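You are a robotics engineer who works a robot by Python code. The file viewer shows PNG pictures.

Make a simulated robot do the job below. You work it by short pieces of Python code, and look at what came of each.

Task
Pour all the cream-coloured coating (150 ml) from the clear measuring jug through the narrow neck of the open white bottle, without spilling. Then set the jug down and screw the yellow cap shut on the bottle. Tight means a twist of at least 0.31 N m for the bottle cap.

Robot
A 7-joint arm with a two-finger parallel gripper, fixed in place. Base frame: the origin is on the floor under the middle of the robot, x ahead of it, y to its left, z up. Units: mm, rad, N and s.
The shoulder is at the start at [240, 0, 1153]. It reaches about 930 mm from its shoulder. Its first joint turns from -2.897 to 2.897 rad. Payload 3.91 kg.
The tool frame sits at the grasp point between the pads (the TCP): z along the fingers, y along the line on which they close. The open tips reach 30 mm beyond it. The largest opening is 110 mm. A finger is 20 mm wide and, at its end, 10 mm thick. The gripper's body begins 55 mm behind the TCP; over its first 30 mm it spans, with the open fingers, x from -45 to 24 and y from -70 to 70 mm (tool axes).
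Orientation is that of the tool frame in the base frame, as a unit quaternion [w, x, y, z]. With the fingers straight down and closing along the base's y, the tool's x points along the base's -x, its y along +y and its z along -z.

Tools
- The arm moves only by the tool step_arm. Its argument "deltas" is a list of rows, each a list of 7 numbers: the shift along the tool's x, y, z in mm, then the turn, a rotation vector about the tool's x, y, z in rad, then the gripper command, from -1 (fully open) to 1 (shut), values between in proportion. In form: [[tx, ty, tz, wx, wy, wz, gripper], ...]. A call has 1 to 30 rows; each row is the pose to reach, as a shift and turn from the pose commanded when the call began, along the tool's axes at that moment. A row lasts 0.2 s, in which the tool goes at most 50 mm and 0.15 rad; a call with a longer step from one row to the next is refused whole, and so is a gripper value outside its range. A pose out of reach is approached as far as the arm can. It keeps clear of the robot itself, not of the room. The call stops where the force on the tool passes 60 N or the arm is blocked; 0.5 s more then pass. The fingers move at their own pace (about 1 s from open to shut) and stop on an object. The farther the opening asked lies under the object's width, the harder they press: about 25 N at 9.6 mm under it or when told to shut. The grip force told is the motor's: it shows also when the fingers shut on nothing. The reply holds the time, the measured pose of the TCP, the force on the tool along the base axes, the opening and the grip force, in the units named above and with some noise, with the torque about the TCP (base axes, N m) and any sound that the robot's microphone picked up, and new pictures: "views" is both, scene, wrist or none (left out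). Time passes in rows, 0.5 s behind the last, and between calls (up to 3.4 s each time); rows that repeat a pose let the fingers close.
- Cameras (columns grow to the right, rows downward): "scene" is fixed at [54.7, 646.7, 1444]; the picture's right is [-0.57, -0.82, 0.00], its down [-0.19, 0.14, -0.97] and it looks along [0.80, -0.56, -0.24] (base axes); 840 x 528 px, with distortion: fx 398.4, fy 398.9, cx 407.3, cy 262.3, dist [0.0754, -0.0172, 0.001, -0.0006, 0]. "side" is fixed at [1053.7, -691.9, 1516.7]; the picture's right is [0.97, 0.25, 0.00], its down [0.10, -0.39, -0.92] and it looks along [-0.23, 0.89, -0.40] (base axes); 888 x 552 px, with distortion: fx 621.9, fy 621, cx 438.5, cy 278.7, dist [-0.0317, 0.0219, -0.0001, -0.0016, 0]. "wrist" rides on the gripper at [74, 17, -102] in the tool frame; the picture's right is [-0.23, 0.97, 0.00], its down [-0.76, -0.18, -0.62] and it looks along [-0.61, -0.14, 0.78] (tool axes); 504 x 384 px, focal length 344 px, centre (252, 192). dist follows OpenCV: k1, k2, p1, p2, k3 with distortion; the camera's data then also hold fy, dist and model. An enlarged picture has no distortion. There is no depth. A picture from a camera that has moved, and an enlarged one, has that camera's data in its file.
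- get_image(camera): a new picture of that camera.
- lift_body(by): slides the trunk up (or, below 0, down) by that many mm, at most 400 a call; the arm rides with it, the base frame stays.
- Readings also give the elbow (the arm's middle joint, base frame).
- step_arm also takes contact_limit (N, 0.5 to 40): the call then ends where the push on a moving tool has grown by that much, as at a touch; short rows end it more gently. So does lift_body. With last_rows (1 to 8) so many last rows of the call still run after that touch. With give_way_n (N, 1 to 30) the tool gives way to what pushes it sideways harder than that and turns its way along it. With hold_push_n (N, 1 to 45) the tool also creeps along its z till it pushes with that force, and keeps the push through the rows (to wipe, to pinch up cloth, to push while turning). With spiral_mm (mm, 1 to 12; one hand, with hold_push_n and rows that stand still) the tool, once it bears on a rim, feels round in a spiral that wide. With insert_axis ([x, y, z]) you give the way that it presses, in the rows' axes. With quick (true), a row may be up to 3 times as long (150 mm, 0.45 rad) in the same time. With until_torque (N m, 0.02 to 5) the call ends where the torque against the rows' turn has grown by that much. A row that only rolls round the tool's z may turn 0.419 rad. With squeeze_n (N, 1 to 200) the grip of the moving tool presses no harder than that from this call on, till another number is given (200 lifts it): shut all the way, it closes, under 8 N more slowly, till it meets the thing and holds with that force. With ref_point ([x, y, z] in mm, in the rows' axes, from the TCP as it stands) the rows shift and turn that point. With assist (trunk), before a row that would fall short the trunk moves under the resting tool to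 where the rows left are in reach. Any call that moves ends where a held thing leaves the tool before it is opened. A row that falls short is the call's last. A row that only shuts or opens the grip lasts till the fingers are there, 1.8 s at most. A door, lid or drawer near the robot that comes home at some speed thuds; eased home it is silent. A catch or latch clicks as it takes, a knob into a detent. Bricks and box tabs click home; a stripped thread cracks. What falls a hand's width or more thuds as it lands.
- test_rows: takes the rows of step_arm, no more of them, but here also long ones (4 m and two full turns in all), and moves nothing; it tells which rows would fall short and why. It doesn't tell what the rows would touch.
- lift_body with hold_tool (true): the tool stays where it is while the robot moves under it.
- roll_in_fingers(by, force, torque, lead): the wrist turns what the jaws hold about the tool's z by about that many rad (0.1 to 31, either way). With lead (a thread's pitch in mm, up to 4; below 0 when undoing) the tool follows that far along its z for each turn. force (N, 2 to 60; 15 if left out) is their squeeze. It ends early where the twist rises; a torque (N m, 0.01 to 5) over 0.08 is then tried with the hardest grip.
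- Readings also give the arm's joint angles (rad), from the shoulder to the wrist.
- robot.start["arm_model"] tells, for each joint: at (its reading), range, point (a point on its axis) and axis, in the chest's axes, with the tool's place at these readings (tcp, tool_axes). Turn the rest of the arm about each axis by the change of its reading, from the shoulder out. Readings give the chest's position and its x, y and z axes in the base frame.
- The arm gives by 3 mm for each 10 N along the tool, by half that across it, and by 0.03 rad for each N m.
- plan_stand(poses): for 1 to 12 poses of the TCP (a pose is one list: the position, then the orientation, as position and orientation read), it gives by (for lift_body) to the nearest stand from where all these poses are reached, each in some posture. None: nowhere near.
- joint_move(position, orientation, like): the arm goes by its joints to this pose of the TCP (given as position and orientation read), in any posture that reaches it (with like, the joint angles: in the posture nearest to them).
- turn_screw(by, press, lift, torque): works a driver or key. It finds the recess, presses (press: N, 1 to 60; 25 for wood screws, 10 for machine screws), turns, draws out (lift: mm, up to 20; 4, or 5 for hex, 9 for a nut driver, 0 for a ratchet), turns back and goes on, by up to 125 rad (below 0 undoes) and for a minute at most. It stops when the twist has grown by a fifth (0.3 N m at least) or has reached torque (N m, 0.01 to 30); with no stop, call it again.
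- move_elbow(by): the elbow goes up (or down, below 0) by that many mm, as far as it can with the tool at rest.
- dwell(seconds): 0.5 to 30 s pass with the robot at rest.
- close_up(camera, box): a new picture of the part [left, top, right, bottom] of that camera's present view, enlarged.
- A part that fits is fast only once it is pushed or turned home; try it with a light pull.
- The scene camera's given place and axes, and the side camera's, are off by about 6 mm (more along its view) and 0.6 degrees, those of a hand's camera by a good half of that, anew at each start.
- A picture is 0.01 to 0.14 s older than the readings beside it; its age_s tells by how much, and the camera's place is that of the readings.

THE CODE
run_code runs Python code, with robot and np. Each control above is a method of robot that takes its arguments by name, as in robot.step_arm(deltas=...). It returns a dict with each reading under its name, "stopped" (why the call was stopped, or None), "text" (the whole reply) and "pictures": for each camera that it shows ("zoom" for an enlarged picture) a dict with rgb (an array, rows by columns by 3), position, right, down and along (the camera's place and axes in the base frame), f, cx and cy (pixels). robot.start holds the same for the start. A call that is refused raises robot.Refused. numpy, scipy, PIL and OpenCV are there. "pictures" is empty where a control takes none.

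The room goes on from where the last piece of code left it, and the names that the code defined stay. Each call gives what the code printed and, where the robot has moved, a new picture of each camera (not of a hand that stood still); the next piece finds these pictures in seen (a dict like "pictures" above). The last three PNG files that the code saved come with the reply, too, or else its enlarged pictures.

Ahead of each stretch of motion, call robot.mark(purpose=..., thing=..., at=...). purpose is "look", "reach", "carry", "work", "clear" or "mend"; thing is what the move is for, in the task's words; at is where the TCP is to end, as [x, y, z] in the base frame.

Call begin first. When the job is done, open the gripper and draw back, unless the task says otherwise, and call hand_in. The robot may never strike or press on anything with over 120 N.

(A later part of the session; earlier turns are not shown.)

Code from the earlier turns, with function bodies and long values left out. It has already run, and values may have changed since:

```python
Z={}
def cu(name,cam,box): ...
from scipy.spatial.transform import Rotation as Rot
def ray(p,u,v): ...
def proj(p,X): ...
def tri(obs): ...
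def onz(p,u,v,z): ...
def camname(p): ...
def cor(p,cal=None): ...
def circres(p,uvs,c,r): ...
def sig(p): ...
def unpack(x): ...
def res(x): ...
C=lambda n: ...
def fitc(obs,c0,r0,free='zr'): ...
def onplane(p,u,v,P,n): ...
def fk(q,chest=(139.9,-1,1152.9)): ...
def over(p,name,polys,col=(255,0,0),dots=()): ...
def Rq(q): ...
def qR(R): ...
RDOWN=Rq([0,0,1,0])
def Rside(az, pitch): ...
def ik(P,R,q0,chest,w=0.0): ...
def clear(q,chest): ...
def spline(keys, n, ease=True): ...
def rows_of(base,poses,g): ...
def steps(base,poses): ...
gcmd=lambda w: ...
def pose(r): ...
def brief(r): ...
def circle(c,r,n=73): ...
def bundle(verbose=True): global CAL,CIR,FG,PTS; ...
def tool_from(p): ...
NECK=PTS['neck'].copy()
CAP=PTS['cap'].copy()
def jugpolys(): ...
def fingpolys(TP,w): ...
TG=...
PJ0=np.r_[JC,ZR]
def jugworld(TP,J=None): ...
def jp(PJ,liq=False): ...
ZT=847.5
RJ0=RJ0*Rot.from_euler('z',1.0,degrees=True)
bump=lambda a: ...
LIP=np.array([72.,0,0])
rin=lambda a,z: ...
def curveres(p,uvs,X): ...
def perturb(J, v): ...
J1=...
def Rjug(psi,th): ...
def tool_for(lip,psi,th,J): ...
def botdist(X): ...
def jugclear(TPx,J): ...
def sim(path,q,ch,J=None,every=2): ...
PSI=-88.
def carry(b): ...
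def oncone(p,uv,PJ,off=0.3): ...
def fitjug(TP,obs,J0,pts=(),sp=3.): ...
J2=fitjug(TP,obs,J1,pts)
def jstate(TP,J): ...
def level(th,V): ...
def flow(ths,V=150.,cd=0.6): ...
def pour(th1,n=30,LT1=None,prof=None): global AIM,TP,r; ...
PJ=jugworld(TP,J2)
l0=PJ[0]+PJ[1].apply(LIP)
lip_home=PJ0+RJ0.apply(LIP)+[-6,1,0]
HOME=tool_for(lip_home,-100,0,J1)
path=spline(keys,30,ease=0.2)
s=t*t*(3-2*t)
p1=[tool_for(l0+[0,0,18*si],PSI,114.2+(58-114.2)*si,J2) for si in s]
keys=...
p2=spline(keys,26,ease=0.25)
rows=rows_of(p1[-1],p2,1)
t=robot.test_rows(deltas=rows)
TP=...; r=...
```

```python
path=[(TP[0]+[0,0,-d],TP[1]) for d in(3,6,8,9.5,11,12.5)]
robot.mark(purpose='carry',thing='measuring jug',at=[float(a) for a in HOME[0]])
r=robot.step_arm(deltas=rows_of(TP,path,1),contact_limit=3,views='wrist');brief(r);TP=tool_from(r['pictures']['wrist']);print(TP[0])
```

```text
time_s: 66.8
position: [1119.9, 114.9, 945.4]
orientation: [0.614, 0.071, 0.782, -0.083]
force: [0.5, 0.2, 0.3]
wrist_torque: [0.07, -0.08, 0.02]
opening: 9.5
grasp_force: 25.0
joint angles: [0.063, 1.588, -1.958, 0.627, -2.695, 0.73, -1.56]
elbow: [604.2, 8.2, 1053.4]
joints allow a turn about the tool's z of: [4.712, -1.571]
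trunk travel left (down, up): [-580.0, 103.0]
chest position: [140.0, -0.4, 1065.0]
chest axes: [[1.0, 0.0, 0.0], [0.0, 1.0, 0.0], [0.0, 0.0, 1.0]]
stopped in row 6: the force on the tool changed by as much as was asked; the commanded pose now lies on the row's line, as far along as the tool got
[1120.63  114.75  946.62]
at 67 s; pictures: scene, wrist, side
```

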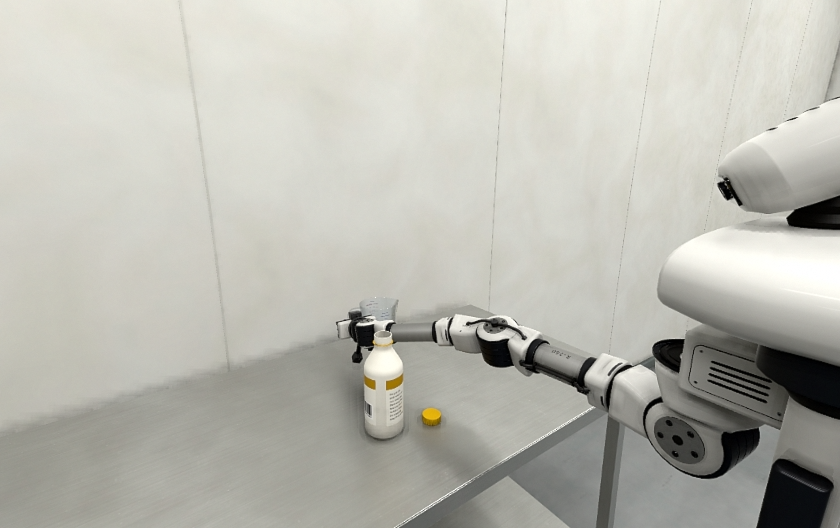

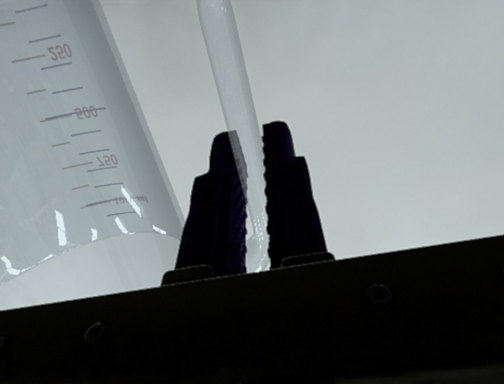

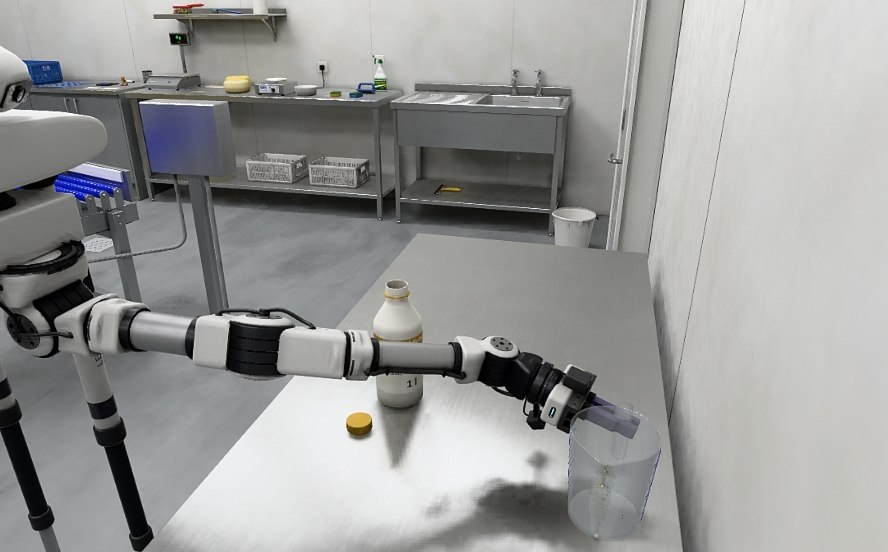

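```python
def box(a,b,n=7): return np.array(np.meshgrid(*[np.linspace(i,j,n) for i,j in zip(a,b)])).reshape(3,-1).T
HB={'rail':box([-24,-70,-105],[24,70,-55]),'box':box([-45,-30,-100],[0,30,-55],5),'fl':np.concatenate([circle([0,0,z],46,25) for z in(-105,-130,-160)]),'cam':box([60,-3,-135],[104,41,-90],4)}
def handclear(TPx,w):
    P,R=TPx;o={k:round(float(botdist(P+R.apply(v)).min())) for k,v in HB.items()};o['fing']=round(float(botdist(P+R.apply(box([-10,-w/2-15,-55],[10,w/2+15,30],4))).min()));return o
def sim2(path,q,ch,w=64,every=2):
    q=np.array(q)
    for i,(P,R) in enumerate(path):
        q,e=ik(P,R,q,ch)
        if i%every==every-1:
            c=clear(q,ch);print(P.round(),q,round(e,1),fk(q,ch)[2][3].round(),{k:c[k] for k in('elb','fore','wrist')},handclear((P,R),w))
    return q
RC=Rot.from_euler('z',44,degrees=True)*RDOWN
PC=np.array([CAP[0],CAP[1],ZT+3+30.4]);zt=TP[1].apply([0,0,1])
def Rmid(az,pi,roll): return Rside(az,pi)*Rot.from_euler('z',-roll,degrees=True)
keys=[TP,(TP[0]-45*zt,TP[1]),(np.array([1020,100,985.]),Rmid(-10,22,3)),(np.array([890,55,1000.]),Rmid(-6,50,18)),(np.array([765,70,985.]),Rmid(-2,78,36)),(PC+[0,-5,72],RC),(PC+[0,0,42],RC)]
path=spline(keys,26,ease=0.25);print(steps(TP,path))
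q=sim2(path,r['joint angles'],r['chest position']);q=sim2([(PC,RC)],q,r['chest position'],every=1)
w=np.interp(np.arange(26),[0,8,18,25],[34,34,64,64]);rows=[[0,0,0,0,0,0,gcmd(34)]]+rows_of(TP,path,[gcmd(a) for a in w])
print(robot.test_rows(deltas=rows+rows_of(TP,[(PC,RC)],0))['text'])
```

```text
(np.float64(32.02840100114281), 0.11325427638990714)
[1107.  120.  949.] [ 0.11  1.62 -1.96  0.76 -2.72  0.8  -1.52] 0.0 [ 602.   -8. 1068.] {'elb': (97, 137), 'fore': (62, 101), 'wrist': (88, 70)} {'rail': 230, 'box': 240, 'fl': 172, 'cam': 182, 'fing': 282}
[1070.  124.  960.] [ 0.22  1.69 -1.95  1.04 -2.73  0.94 -1.46] 0.0 [ 597.  -48. 1093.] {'elb': (128, 158), 'fore': (51, 114), 'wrist': (53, 82)} {'rail': 194, 'box': 204, 'fl': 136, 'cam': 145, 'fing': 246}
[1024.  102.  984.] [ 0.4   1.8  -1.9   1.32 -2.55  0.98 -1.56] 0.0 [ 578. -106. 1137.] {'elb': (194, 204), 'fore': (58, 163), 'wrist': (51, 118)} {'rail': 150, 'box': 169, 'fl': 103, 'cam': 99, 'fing': 204}
[980.  83. 992.] [ 0.52  1.89 -1.85  1.49 -2.3   0.98 -1.73] 0.0 [ 555. -144. 1170.] {'elb': (240, 239), 'fore': (74, 201), 'wrist': (67, 141)} {'rail': 115, 'box': 149, 'fl': 95, 'cam': 73, 'fing': 169}
[940.  66. 997.] [ 0.62  1.96 -1.8   1.6  -2.07  0.98 -1.95] 0.0 [ 533. -169. 1195.] {'elb': (277, 267), 'fore': (95, 232), 'wrist': (88, 159)} {'rail': 97, 'box': 141, 'fl': 106, 'cam': 79, 'fing': 145}
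[ 902.   56. 1000.] [ 0.7   2.01 -1.76  1.67 -1.86  1.03 -2.15] 0.0 [ 515. -185. 1211.] {'elb': (302, 287), 'fore': (113, 256), 'wrist': (103, 172)} {'rail': 89, 'box': 135, 'fl': 109, 'cam': 99, 'fing': 125}
[865.  56. 999.] [ 0.74  2.03 -1.71  1.72 -1.7   1.1  -2.32] 0.0 [ 503. -193. 1221.] {'elb': (316, 299), 'fore': (121, 272), 'wrist': (102, 179)} {'rail': 79, 'box': 125, 'fl': 109, 'cam': 105, 'fing': 106}
[830.  59. 996.] [ 0.77  2.04 -1.67  1.76 -1.56  1.17 -2.46] 0.0 [ 496. -200. 1224.] {'elb': (325, 305), 'fore': (127, 283), 'wrist': (96, 183)} {'rail': 70, 'box': 110, 'fl': 103, 'cam': 113, 'fing': 93}
[794.  64. 991.] [ 0.79  2.03 -1.63  1.79 -1.43  1.26 -2.61] 0.0 [ 494. -205. 1222.] {'elb': (329, 305), 'fore': (130, 289), 'wrist': (89, 183)} {'rail': 58, 'box': 96, 'fl': 97, 'cam': 124, 'fing': 77}
[755.  74. 983.] [ 0.79  2.   -1.6   1.81 -1.3   1.36 -2.76] 0.0 [ 496. -208. 1215.] {'elb': (327, 300), 'fore': (127, 290), 'wrist': (79, 179)} {'rail': 48, 'box': 71, 'fl': 88, 'cam': 138, 'fing': 65}
[707. 106. 964.] [ 0.74  1.98 -1.6   1.87 -1.21  1.42 -2.79] 0.0 [ 509. -197. 1206.] {'elb': (305, 288), 'fore': (96, 274), 'wrist': (48, 162)} {'rail': 41, 'box': 31, 'fl': 58, 'cam': 134, 'fing': 53}
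[700. 119. 939.] [ 0.7   1.94 -1.64  1.88 -1.23  1.4  -2.78] 0.0 [ 520. -190. 1194.] {'elb': (288, 271), 'fore': (71, 249), 'wrist': (27, 137)} {'rail': 35, 'box': 17, 'fl': 40, 'cam': 122, 'fing': 49}
[700. 120. 923.] [ 0.69  1.93 -1.67  1.89 -1.26  1.38 -2.76] 0.0 [ 523. -189. 1187.] {'elb': (283, 260), 'fore': (62, 233), 'wrist': (20, 121)} {'rail': 34, 'box': 16, 'fl': 32, 'cam': 118, 'fing': 48}
[700. 120. 881.] [ 0.67  1.87 -1.74  1.9  -1.33  1.32 -2.74] 0.0 [ 531. -189. 1167.] {'elb': (273, 232), 'fore': (49, 191), 'wrist': (17, 79)} {'rail': 34, 'box': 16, 'fl': 23, 'cam': 118, 'fing': 48}
every row is in reach
at 67 s; pictures: scene, wrist, side
```

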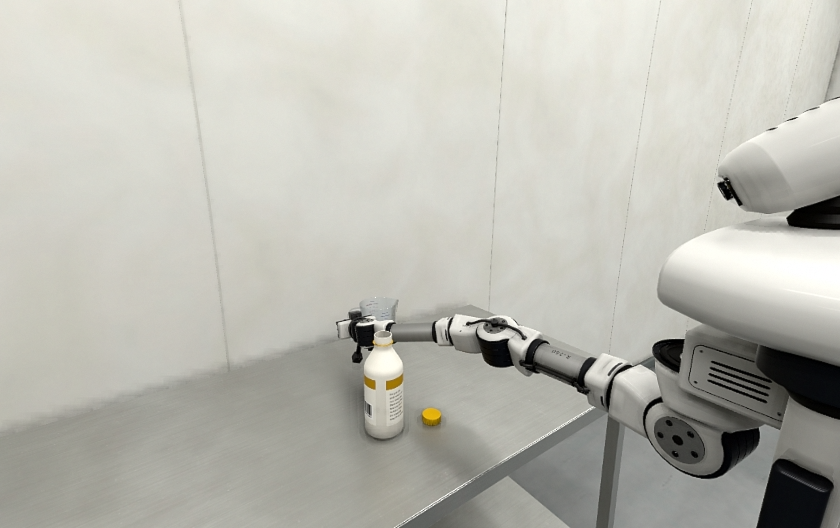

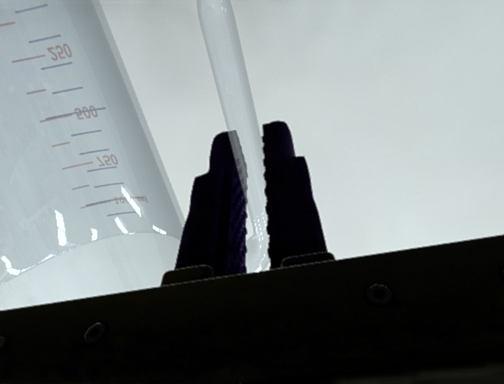

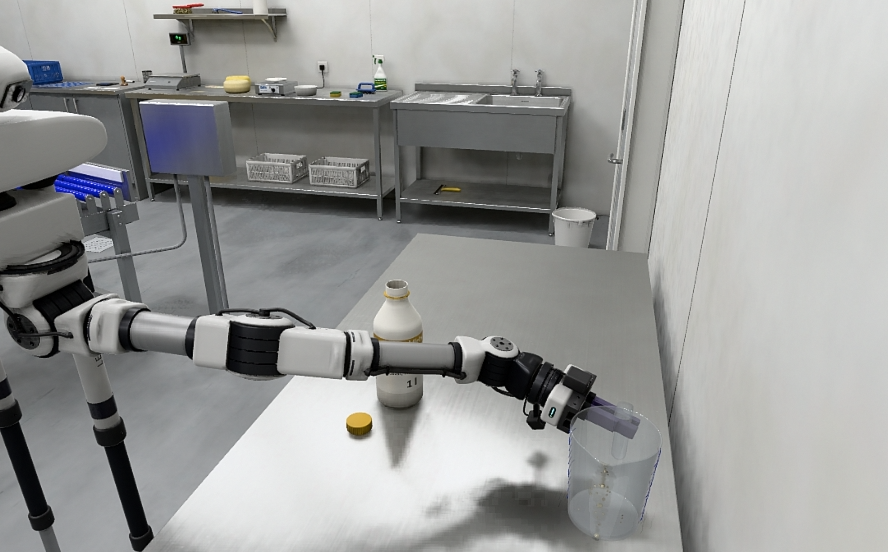

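```python
robot.mark(purpose='clear',thing='measuring jug',at=[float(a) for a in TP[0]-45*zt])
r=robot.step_arm(deltas=[[0,0,0,0,0,0,gcmd(34)]]);print(r['opening'],r['stopped'],r['force'])
if r['opening']>30:
    robot.mark(purpose='reach',thing='yellow cap',at=[float(a) for a in PC])
    r=robot.step_arm(deltas=rows[1:],views='wrist');brief(r);TP=tool_from(r['pictures']['wrist']);print(TP[0],path[-1][0],np.degrees((TP[1].inv()*RC).as_rotvec()))
```

```text
34.7 None [0.3, -0.7, -0.2]
time_s: 73.0
position: [699.1, 120.5, 921.6]
orientation: [0.001, -0.375, 0.927, 0.004]
force: [-0.4, -0.5, -0.4]
wrist_torque: [-0.01, 0.01, -0.01]
opening: 64.4
grasp_force: 0.1
joint angles: [0.702, 1.822, -1.592, 1.89, -1.333, 1.47, -2.738]
elbow: [530.9, -197.7, 1153.8]
joints allow a turn about the tool's z of: [5.76, -0.175]
trunk travel left (down, up): [-580.0, 103.0]
chest position: [140.0, -0.4, 1064.8]
chest axes: [[1.0, 0.0, 0.0], [0.0, 1.0, 0.0], [0.0, 0.0, 1.0]]
[699.58 120.43 921.7 ] [700.3  120.44 922.9 ] [0.37 0.09 0.14]
at 73 s; pictures: scene, wrist, side
```

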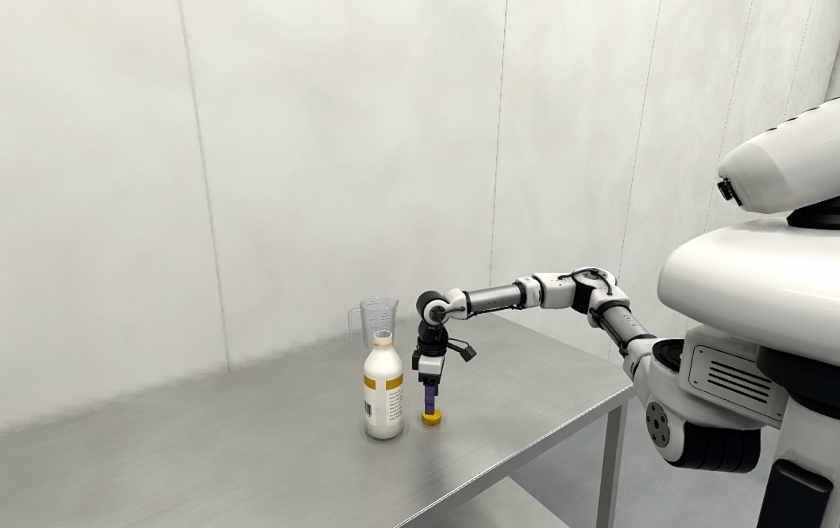

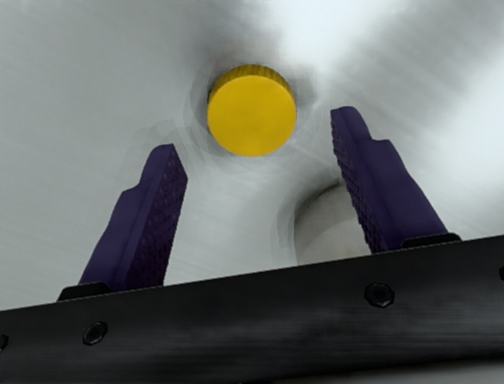

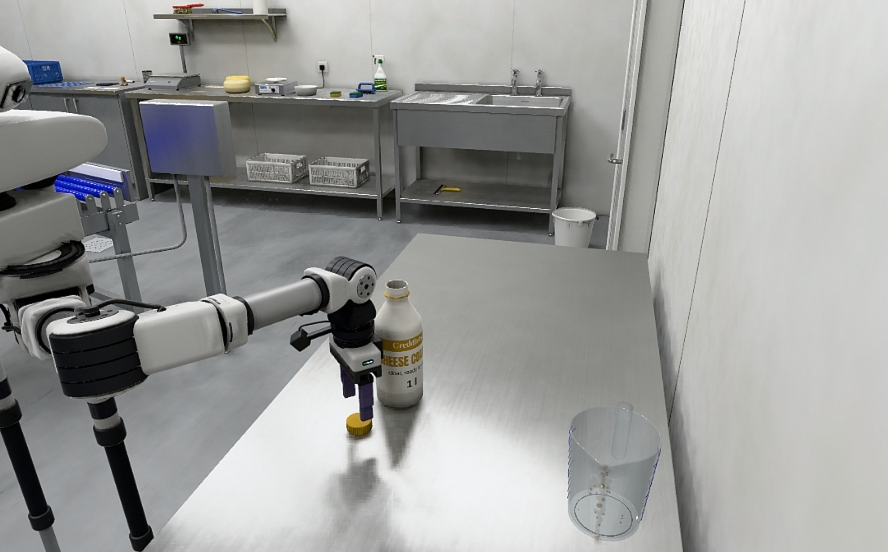

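```python
R5=r
for n,c,bx in(('w10','wrist',[140,45,360,213]),('sc10','scene',[395,375,475,435]),('sd12','side',[320,375,400,445])):
    a=cu(n,c,bx);over(a,n,[circle(CAP,21.95),circle([*CAP[:2],ZT],22)]+fingpolys(TP,64.4))
```

```text
w10 (384, 504, 3) {'position': array([ 634.7,   80.8, 1023.7]), 'right': array([-0.51,  0.86,  0.01]), 'down': array([0.67, 0.4 , 0.62]), 'along': array([ 0.53,  0.32, -0.78]), 'f': 787.0, 'cx': 256.6, 'cy': 336.0, 'age_s': 0.025}
sc10 (526, 840, 3) {'position': array([  54.7,  646.7, 1444. ]), 'right': array([-0.57, -0.82,  0.  ]), 'down': array([-0.19,  0.14, -0.97]), 'along': array([ 0.8 , -0.56, -0.24]), 'f': 3587.2, 'cx': 172.6, 'cy': -1004.9, 'age_s': 0.049}
sd12 (549, 888, 3) {'position': array([1053.7, -691.9, 1516.7]), 'right': array([0.97, 0.25, 0.  ]), 'down': array([ 0.1 , -0.39, -0.92]), 'along': array([-0.23,  0.89, -0.4 ]), 'f': 4849.7, 'cx': 1057.0, 'cy': -752.6, 'age_s': 0.021}
at 73 s; pictures: w10.png, sc10.png, sd12.png
```

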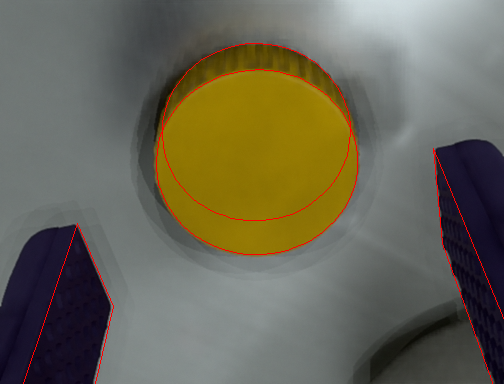

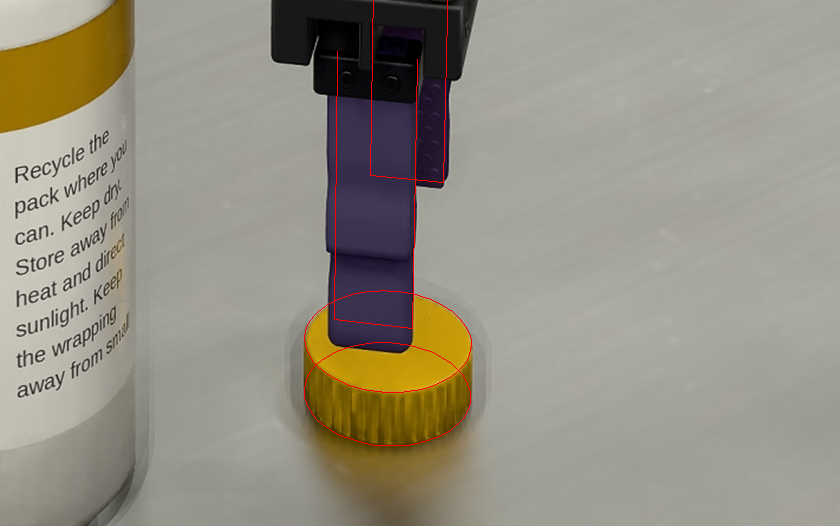

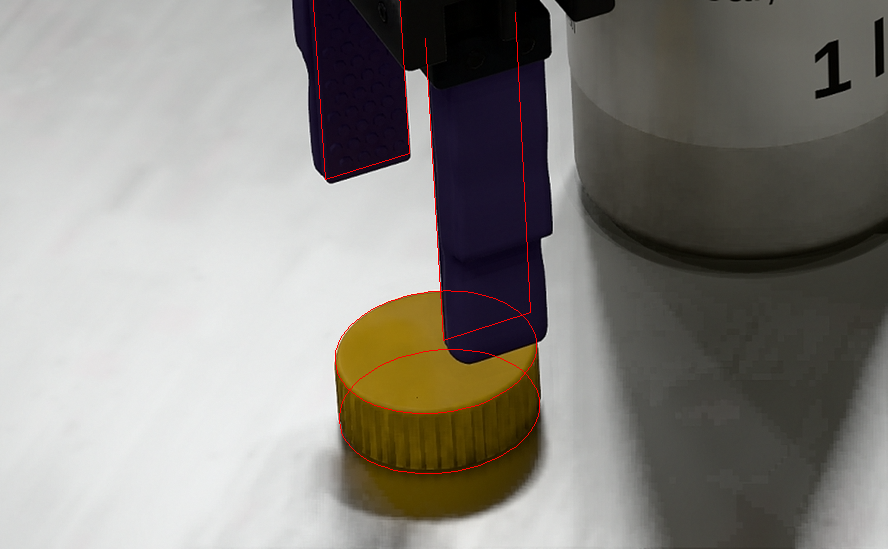

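```python
PC=np.array([CAP[0],CAP[1],881.6])
path=spline([TP,(PC,RC)],6,ease=0.45)
robot.mark(purpose='reach',thing='yellow cap',at=[float(a) for a in PC])
r=robot.step_arm(deltas=rows_of(TP,path,[gcmd(a) for a in(64,62,58,56,54,54)]),views='wrist');TP=tool_from(r['pictures']['wrist']);print(r['stopped'],r['force'],TP[0]-PC,np.degrees((TP[1].inv()*RC).as_rotvec()))
if not r['stopped'] and np.linalg.norm(TP[0]-PC)<2.2:
    r=robot.step_arm(deltas=[[0,0,0,0,0,0,1]],views='wrist');brief(r);TP=tool_from(r['pictures']['wrist']);print(TP[0]-PC,np.degrees((TP[1].inv()*RC).as_rotvec()))
for n,c,bx in(('w10','wrist',[140,65,360,233]),('sc10','scene',[395,375,475,435]),('sd12','side',[320,375,400,445])):
    a=cu(n,c,bx);over(a,n,[circle(CAP,21.95),circle([*CAP[:2],ZT],22)]+fingpolys(TP,r['opening']))
```

```text
None [0.3, 0.3, 0.4] [0.95 0.1  0.29] [-0.17  0.03  0.02]
time_s: 76.0
position: [701.4, 121.2, 880.6]
orientation: [0.002, -0.376, 0.927, -0.002]
force: [0.1, -0.8, 0.1]
mean force: [-0.14, 0.16, -0.02]
wrist_torque: [0.01, -0.02, 0.0]
opening: 42.6
grasp_force: 25.1
joint angles: [0.688, 1.775, -1.662, 1.901, -1.407, 1.421, -2.721]
elbow: [534.1, -197.5, 1136.1]
joints allow a turn about the tool's z of: [5.76, -0.175]
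trunk travel left (down, up): [-580.0, 103.0]
chest position: [140.0, -0.4, 1064.8]
chest axes: [[1.0, 0.0, 0.0], [0.0, 1.0, 0.0], [0.0, 0.0, 1.0]]
[0.85 0.09 0.19] [-0.17  0.03  0.02]
w10 (384, 504, 3) {'position': array([635.6,  81.8, 983.7]), 'right': array([-0.51,  0.86, -0.  ]), 'down': array([0.67, 0.4 , 0.62]), 'along': array([ 0.54,  0.32, -0.78]), 'f': 787.0, 'cx': 256.6, 'cy': 290.3, 'age_s': 0.023}
sc10 (526, 840, 3) {'position': array([  54.7,  646.7, 1444. ]), 'right': array([-0.57, -0.82,  0.  ]), 'down': array([-0.19,  0.14, -0.97]), 'along': array([ 0.8 , -0.56, -0.24]), 'f': 3587.2, 'cx': 172.6, 'cy': -1004.9, 'age_s': 0.048}
sd12 (549, 888, 3) {'position': array([1053.7, -691.9, 1516.7]), 'right': array([0.97, 0.25, 0.  ]), 'down': array([ 0.1 , -0.39, -0.92]), 'along': array([-0.23,  0.89, -0.4 ]), 'f': 4849.7, 'cx': 1057.0, 'cy': -752.6, 'age_s': 0.053}
at 76 s; pictures: scene, wrist, side, w10.png, sc10.png, sd12.png
```

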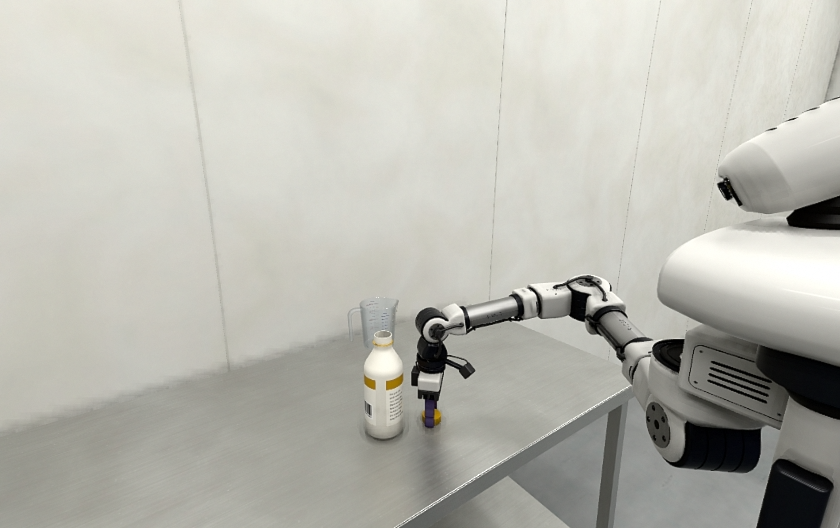

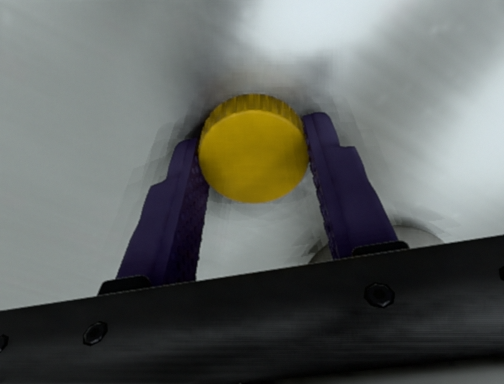

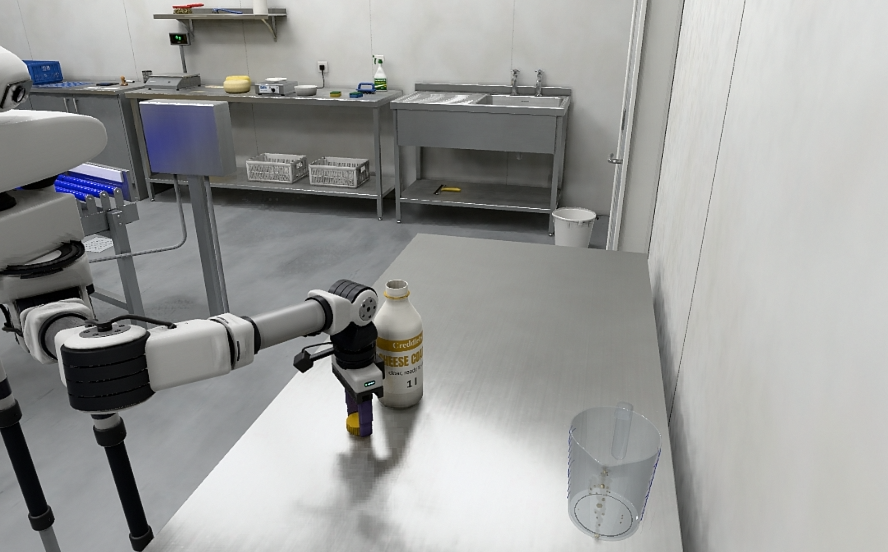

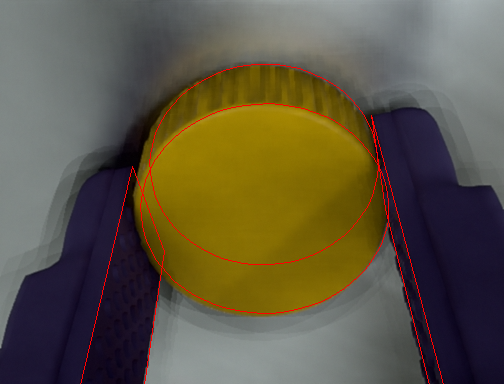

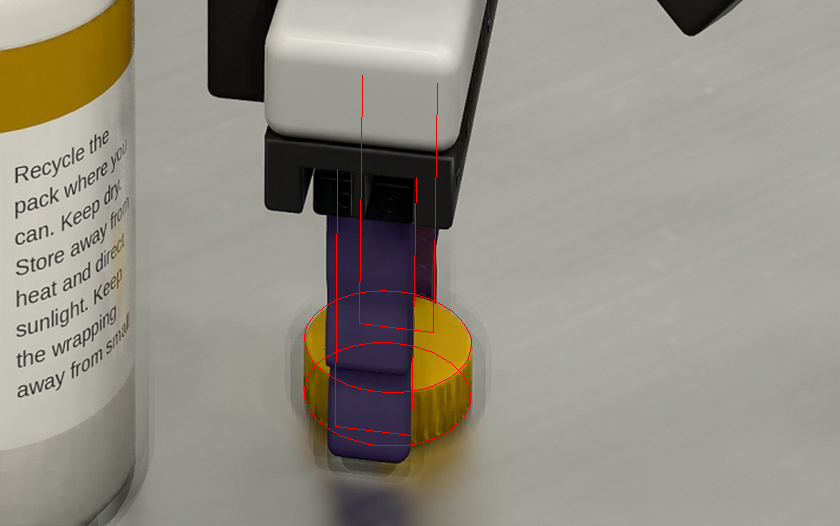

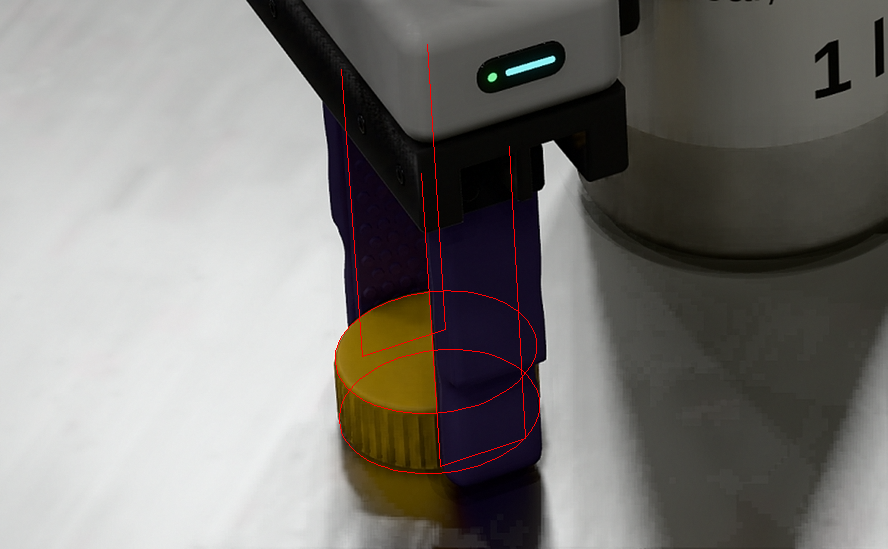

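```python
TC=TP;DB=TC[0][2]-ZT  # TCP above the cap's lower edge
PH=NECK+[0,0,DB+9]
keys=[TP,(np.array([697,114,960.]),RC),(np.array([699,120,1060.]),RC),(np.array([713,158,1122.]),RC),(np.array([733,210,1131.]),RC),(PH,RC)]
path=spline(keys,16,ease=0.35);print(steps(TP,path),DB)
q=sim2(path,r['joint angles'],r['chest position'],43,1)
print([round(float(botdist(circle(P+[0,0,-DB],22)).min())) for P,R in path])
rows=rows_of(TP,path,1);t=robot.test_rows(deltas=rows);print(t['text'])
if 'every row' in t['text']:
    robot.mark(purpose='carry',thing='yellow cap',at=[float(a) for a in PH])
    r=robot.step_arm(deltas=rows,views='wrist');brief(r);TP=tool_from(r['pictures']['wrist']);print(TP[0]-PH,np.degrees((TP[1].inv()*RC).as_rotvec()))
    for n,c,bx in(('w11','wrist',[150,25,360,215]),('sc11','scene',[350,305,420,360]),('sd13','side',[360,250,440,310])): a=cu(n,c,bx)
```

```text
(np.float64(31.225791144598517), 0.0009332217887992001) 34.29142522874315
[701. 120. 886.] [ 0.69  1.78 -1.65  1.9  -1.4   1.43 -2.72] 0.0 [ 534. -198. 1137.] {'elb': (270, 211), 'fore': (50, 196), 'wrist': (17, 84)} {'rail': 34, 'box': 16, 'fl': 23, 'cam': 118, 'fing': 49}
[700. 118. 897.] [ 0.7   1.79 -1.63  1.9  -1.38  1.44 -2.73] 0.0 [ 532. -199. 1142.] {'elb': (275, 219), 'fore': (54, 207), 'wrist': (19, 95)} {'rail': 35, 'box': 18, 'fl': 25, 'cam': 120, 'fing': 50}
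[699. 116. 915.] [ 0.71  1.82 -1.6   1.9  -1.35  1.46 -2.73] 0.0 [ 528. -201. 1151.] {'elb': (282, 231), 'fore': (62, 225), 'wrist': (22, 113)} {'rail': 38, 'box': 20, 'fl': 32, 'cam': 122, 'fing': 53}
[697. 115. 938.] [ 0.72  1.84 -1.56  1.89 -1.31  1.49 -2.74] 0.0 [ 524. -202. 1162.] {'elb': (289, 247), 'fore': (75, 248), 'wrist': (31, 136)} {'rail': 40, 'box': 22, 'fl': 44, 'cam': 127, 'fing': 55}
[697. 114. 964.] [ 0.72  1.87 -1.52  1.88 -1.27  1.53 -2.76] 0.0 [ 520. -202. 1173.] {'elb': (295, 258), 'fore': (91, 274), 'wrist': (43, 162)} {'rail': 44, 'box': 28, 'fl': 53, 'cam': 135, 'fing': 56}
[697. 115. 992.] [ 0.72  1.9  -1.47  1.85 -1.22  1.57 -2.77] 0.0 [ 517. -199. 1186.] {'elb': (300, 271), 'fore': (111, 302), 'wrist': (49, 190)} {'rail': 55, 'box': 39, 'fl': 58, 'cam': 146, 'fing': 55}
[ 698.  116. 1020.] [ 0.72  1.94 -1.43  1.82 -1.18  1.61 -2.78] 0.0 [ 515. -195. 1198.] {'elb': (305, 283), 'fore': (133, 321), 'wrist': (56, 218)} {'rail': 62, 'box': 45, 'fl': 72, 'cam': 151, 'fing': 54}
[ 699.  119. 1047.] [ 0.71  1.97 -1.4   1.77 -1.15  1.65 -2.79] 0.0 [ 513. -189. 1210.] {'elb': (309, 295), 'fore': (155, 338), 'wrist': (67, 245)} {'rail': 66, 'box': 50, 'fl': 91, 'cam': 157, 'fing': 53}
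[ 700.  123. 1074.] [ 0.69  2.   -1.37  1.72 -1.11  1.69 -2.8 ] 0.0 [ 512. -180. 1221.] {'elb': (311, 306), 'fore': (177, 355), 'wrist': (81, 272)} {'rail': 77, 'box': 64, 'fl': 112, 'cam': 165, 'fing': 59}
[ 705.  137. 1101.] [ 0.64  2.03 -1.35  1.64 -1.09  1.73 -2.81] 0.0 [ 516. -163. 1233.] {'elb': (306, 318), 'fore': (197, 372), 'wrist': (94, 299)} {'rail': 91, 'box': 83, 'fl': 133, 'cam': 172, 'fing': 56}
[ 712.  155. 1120.] [ 0.57  2.06 -1.36  1.56 -1.07  1.76 -2.82] 0.0 [ 523. -142. 1241.] {'elb': (295, 326), 'fore': (210, 384), 'wrist': (103, 318)} {'rail': 102, 'box': 99, 'fl': 149, 'cam': 173, 'fing': 43}
[ 720.  176. 1127.] [ 0.5   2.07 -1.38  1.49 -1.08  1.78 -2.82] 0.0 [ 532. -120. 1243.] {'elb': (278, 328), 'fore': (212, 387), 'wrist': (102, 325)} {'rail': 105, 'box': 105, 'fl': 155, 'cam': 167, 'fing': 29}
[ 729.  199. 1130.] [ 0.42  2.07 -1.41  1.41 -1.09  1.79 -2.82] 0.0 [ 540.  -96. 1243.] {'elb': (259, 328), 'fore': (210, 388), 'wrist': (102, 328)} {'rail': 109, 'box': 109, 'fl': 159, 'cam': 159, 'fing': 24}
[ 735.  215. 1130.] [ 0.36  2.07 -1.43  1.36 -1.1   1.79 -2.82] 0.0 [ 546.  -79. 1241.] {'elb': (245, 326), 'fore': (205, 387), 'wrist': (101, 328)} {'rail': 108, 'box': 108, 'fl': 159, 'cam': 152, 'fing': 23}
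[ 738.  224. 1123.] [ 0.34  2.06 -1.45  1.35 -1.11  1.78 -2.82] 0.0 [ 550.  -72. 1238.] {'elb': (235, 323), 'fore': (197, 382), 'wrist': (94, 321)} {'rail': 101, 'box': 101, 'fl': 153, 'cam': 143, 'fing': 16}
[ 739.  226. 1120.] [ 0.33  2.06 -1.45  1.35 -1.11  1.78 -2.82] 0.0 [ 551.  -69. 1236.] {'elb': (232, 321), 'fore': (194, 380), 'wrist': (91, 318)} {'rail': 98, 'box': 98, 'fl': 151, 'cam': 139, 'fing': 13}
[47, 49, 51, 53, 54, 53, 52, 50, 56, 52, 37, 20, 19, 19, 12, 9]
every row is in reach
time_s: 79.5
position: [739.4, 226.3, 1123.2]
orientation: [0.002, -0.376, 0.927, -0.002]
force: [-0.3, 0.1, 0.1]
wrist_torque: [0.0, -0.01, -0.05]
opening: 42.6
grasp_force: 24.8
joint angles: [0.323, 2.016, -1.396, 1.346, -1.166, 1.822, -2.798]
elbow: [557.3, -69.2, 1225.0]
joints allow a turn about the tool's z of: [5.76, -0.175]
trunk travel left (down, up): [-580.0, 103.0]
chest position: [139.1, -0.1, 1063.9]
chest axes: [[1.0, 0.0, 0.0], [0.0, 1.0, 0.0], [0.0, 0.0, 1.0]]
[ 0.61 -0.28  2.58] [-0.21  0.11  0.08]
w11 (384, 504, 3) {'position': array([ 674.3,  187.3, 1224.5]), 'right': array([-0.51,  0.86, -0.  ]), 'down': array([0.67, 0.4 , 0.63]), 'along': array([ 0.54,  0.32, -0.78]), 'f': 695.9, 'cx': 245.9, 'cy': 337.5, 'age_s': 0.022}
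sc11 (526, 840, 3) {'position': array([  54.7,  646.7, 1444. ]), 'right': array([-0.57, -0.82,  0.  ]), 'down': array([-0.19,  0.14, -0.97]), 'along': array([ 0.8 , -0.56, -0.24]), 'f': 3840.8, 'cx': 634.2, 'cy': -409.8, 'age_s': 0.046}
sd13 (549, 888, 3) {'position': array([1053.7, -691.9, 1516.7]), 'right': array([0.97, 0.25, 0.  ]), 'down': array([ 0.1 , -0.39, -0.92]), 'along': array([-0.23,  0.89, -0.4 ]), 'f': 5687.9, 'cx': 796.2, 'cy': 262.9, 'age_s': 0.051}
at 80 s; pictures: scene, wrist, side, w11.png, sc11.png, sd13.png
```

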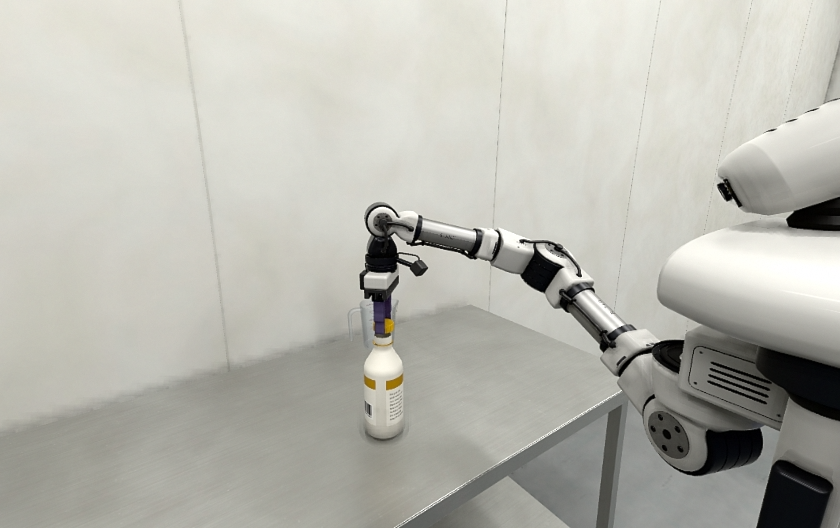

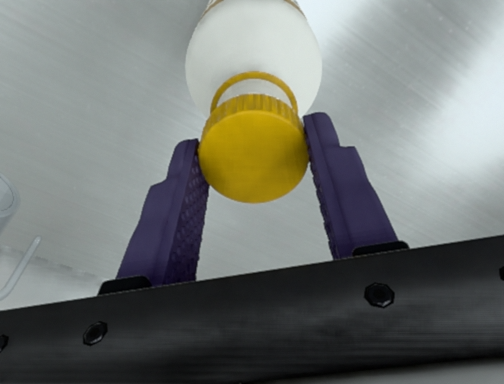

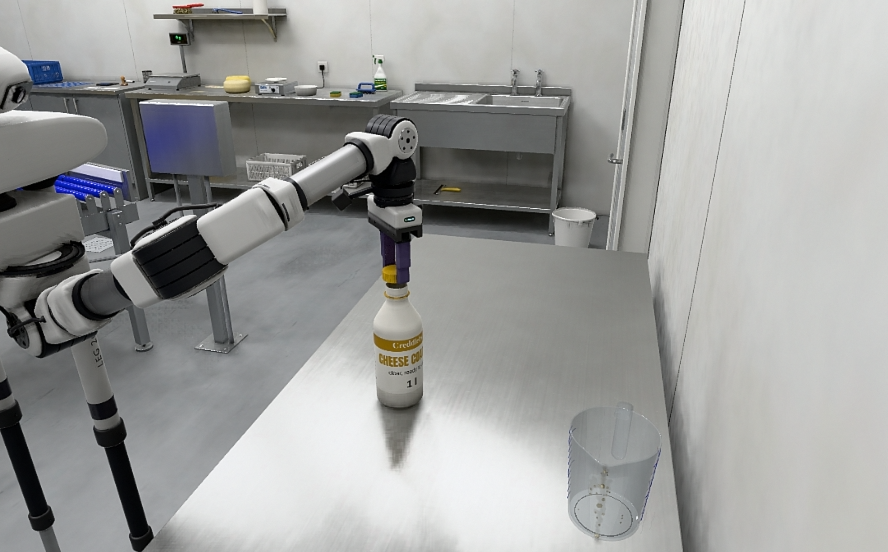

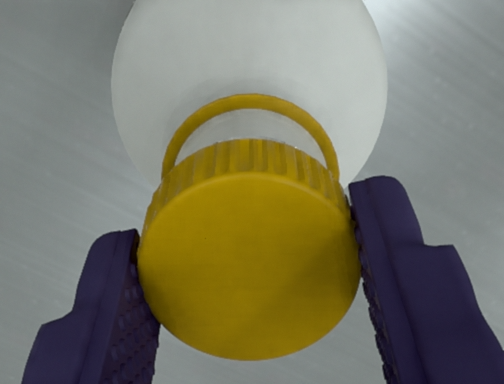

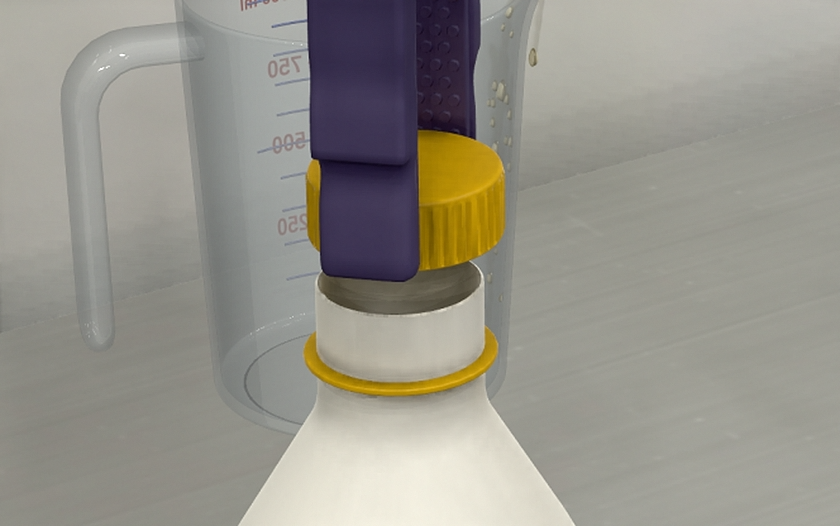

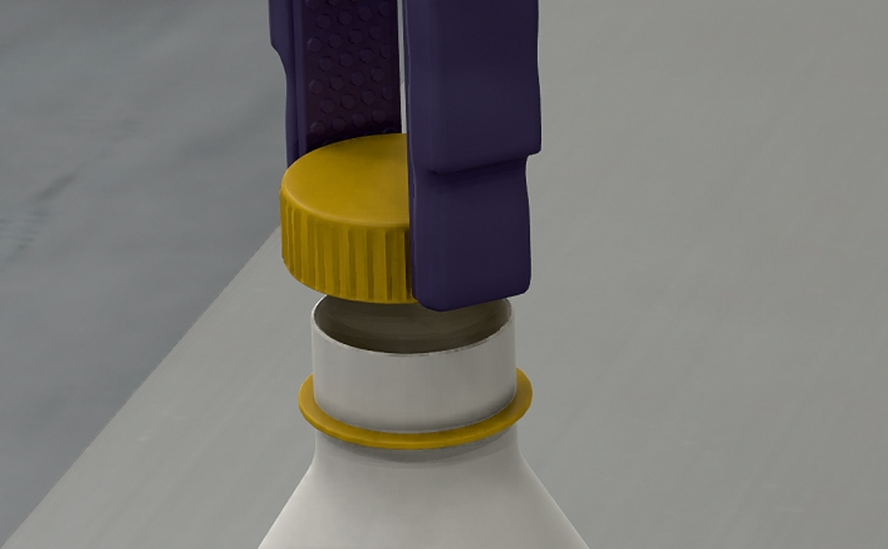

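```python
cb=TP[0]+TP[1].apply([0,0,DB])
print('ring',fitc([('sc11',[(303.5,355),(498.5,345),(400,391)]),('sd13',[(298,404),(532,391),(420,444)]),('w11',[(248,94),(162,178),(190,120),(310,116),(339,168)])],NECK-[0,0,16],22.1,'xyzr'))
print('neck',fitc([('sc11',[(315.5,283),(484,279),(400,314)]),('sd13',[(311,317),(513,310),(415,353)])],NECK,19.1,'xyz'))
print('cap top',fitc([('sc11',[(306.5,176),(504.5,170),(430,130),(470,139),(440,206)]),('sd13',[(281,188),(330,143),(395,133),(340,222),(400,226)]),('w11',[(139,262),(362,262),(250,360),(250,171),(170,330),(330,329)])],cb+[0,0,16],21.95,'xyzr'))
print('cap bot',fitc([('sc11',[(504,228),(440,268),(480,256),(308,235)]),('sd13',[(282,255),(330,295),(395,303)]),('w11',[(245,139),(200,151),(300,152)])],cb,22,'xyz'))
print(cb,NECK)
for n in('w11','sc11','sd13'):over(Z[n],n+'o',[circle(cb,22),circle(cb+[0,0,15.9],21.95),circle(NECK,19.1),circle(NECK-[0,0,16.1],22.1)])
```

```text
ring (array([ 739.62,  226.43, 1060.4 ,   21.88]), array([-1.41, -0.97, -1.45, -2.99,  1.48,  0.49,  1.54, -2.36,  2.65,
        2.58,  0.06]))
neck (array([ 738.98,  226.78, 1077.57]), array([ 0.32,  0.37, -0.02,  1.1 ,  1.16, -0.46]))
cap top (array([ 738.7 ,  225.45, 1104.52,   22.37]), array([ 1.25, -2.07,  1.73,  3.08, -4.08, -2.43, -1.76, -0.54,  0.25,
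        2.  , -0.44,  2.11, -2.61,  3.56, -1.52,  0.89]))
cap bot (array([ 738.55,  225.52, 1089.37]), array([-1.37, -2.27, -2.65,  0.98, -5.35, -1.05,  0.13,  3.14,  2.32,
        5.39]))
[ 740.09  226.11 1088.41] [ 739.35  226.43 1076.84]
at 80 s; pictures: w11o.png, sc11o.png, sd13o.png
```

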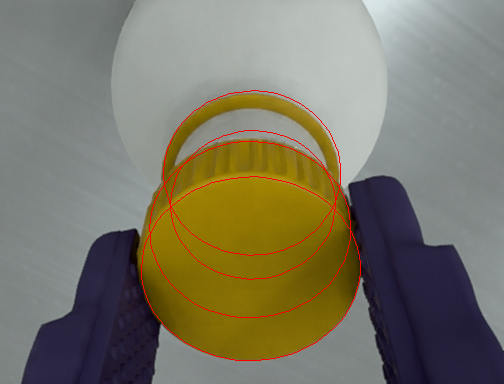

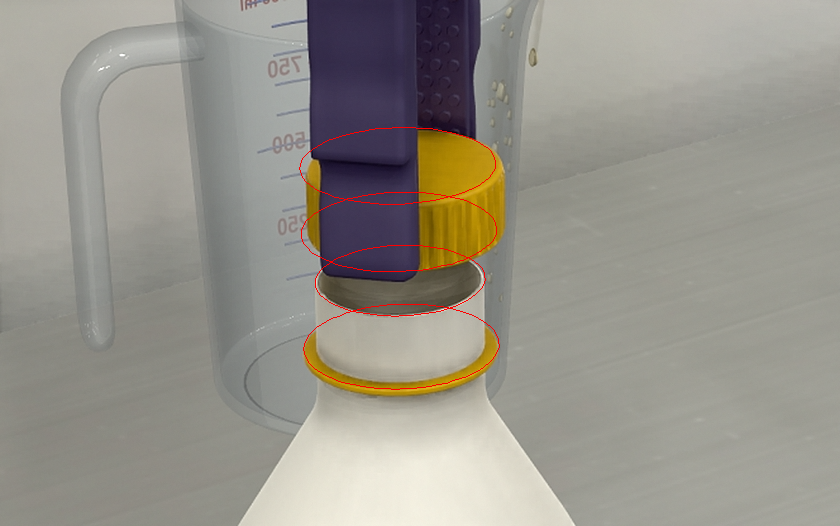

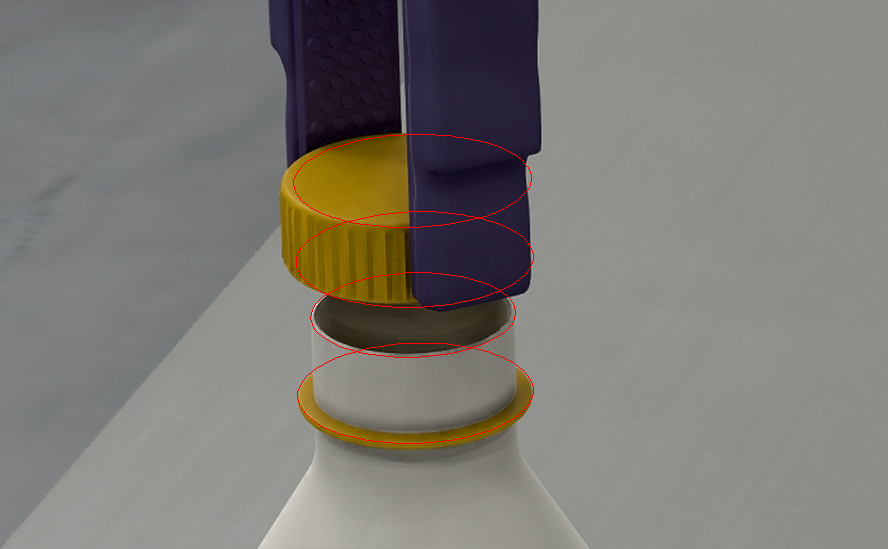

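```python
P1=TP[0]+[0.5,1.4,0]
path=[(TP[0]+[0.4,1.1,-3],RC)]+[(P1+[0,0,-d],RC) for d in(7,11,14,17,20,22,24,26,27)]
robot.mark(purpose='carry',thing='yellow cap',at=[float(a) for a in P1+[0,0,-23]])
Tb=TP
r=robot.step_arm(deltas=rows_of(TP,path,1),contact_limit=4,views='wrist');brief(r);TP=tool_from(r['pictures']['wrist']);print(TP[0]-P1,np.degrees((TP[1].inv()*RC).as_rotvec()))
for n,c,bx in(('sc11','scene',[350,305,420,360]),('sd13','side',[360,250,440,310])): a=cu(n,c,bx)
```

```text
time_s: 81.1
position: [738.2, 227.7, 1110.4]
orientation: [-0.001, -0.371, 0.929, 0.002]
force: [-0.2, 0.6, 0.6]
wrist_torque: [0.01, 0.02, -0.01]
opening: 42.6
grasp_force: 24.7
joint angles: [0.328, 1.997, -1.401, 1.367, -1.171, 1.805, -2.78]
elbow: [558.6, -72.6, 1216.4]
joints allow a turn about the tool's z of: [5.76, -0.175]
trunk travel left (down, up): [-578.0, 104.0]
chest position: [139.0, -0.1, 1063.9]
chest axes: [[1.0, 0.0, 0.0001], [0.0, 1.0, 0.0], [-0.0001, 0.0, 1.0]]
stopped in row 5: the force on the tool changed by as much as was asked; the commanded pose now lies on the row's line, as far along as the tool got
[ -2.12  -0.6  -12.96] [ 0.32  0.04 -0.26]
sc11 (526, 840, 3) {'position': array([  54.7,  646.7, 1444. ]), 'right': array([-0.57, -0.82,  0.  ]), 'down': array([-0.19,  0.14, -0.97]), 'along': array([ 0.8 , -0.56, -0.24]), 'f': 3840.8, 'cx': 634.2, 'cy': -409.8, 'age_s': 0.035}
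sd13 (549, 888, 3) {'position': array([1053.7, -691.9, 1516.7]), 'right': array([0.97, 0.25, 0.  ]), 'down': array([ 0.1 , -0.39, -0.92]), 'along': array([-0.23,  0.89, -0.4 ]), 'f': 5687.9, 'cx': 796.2, 'cy': 262.9, 'age_s': 0.04}
at 81 s; pictures: scene, wrist, side, sc11.png, sd13.png
```

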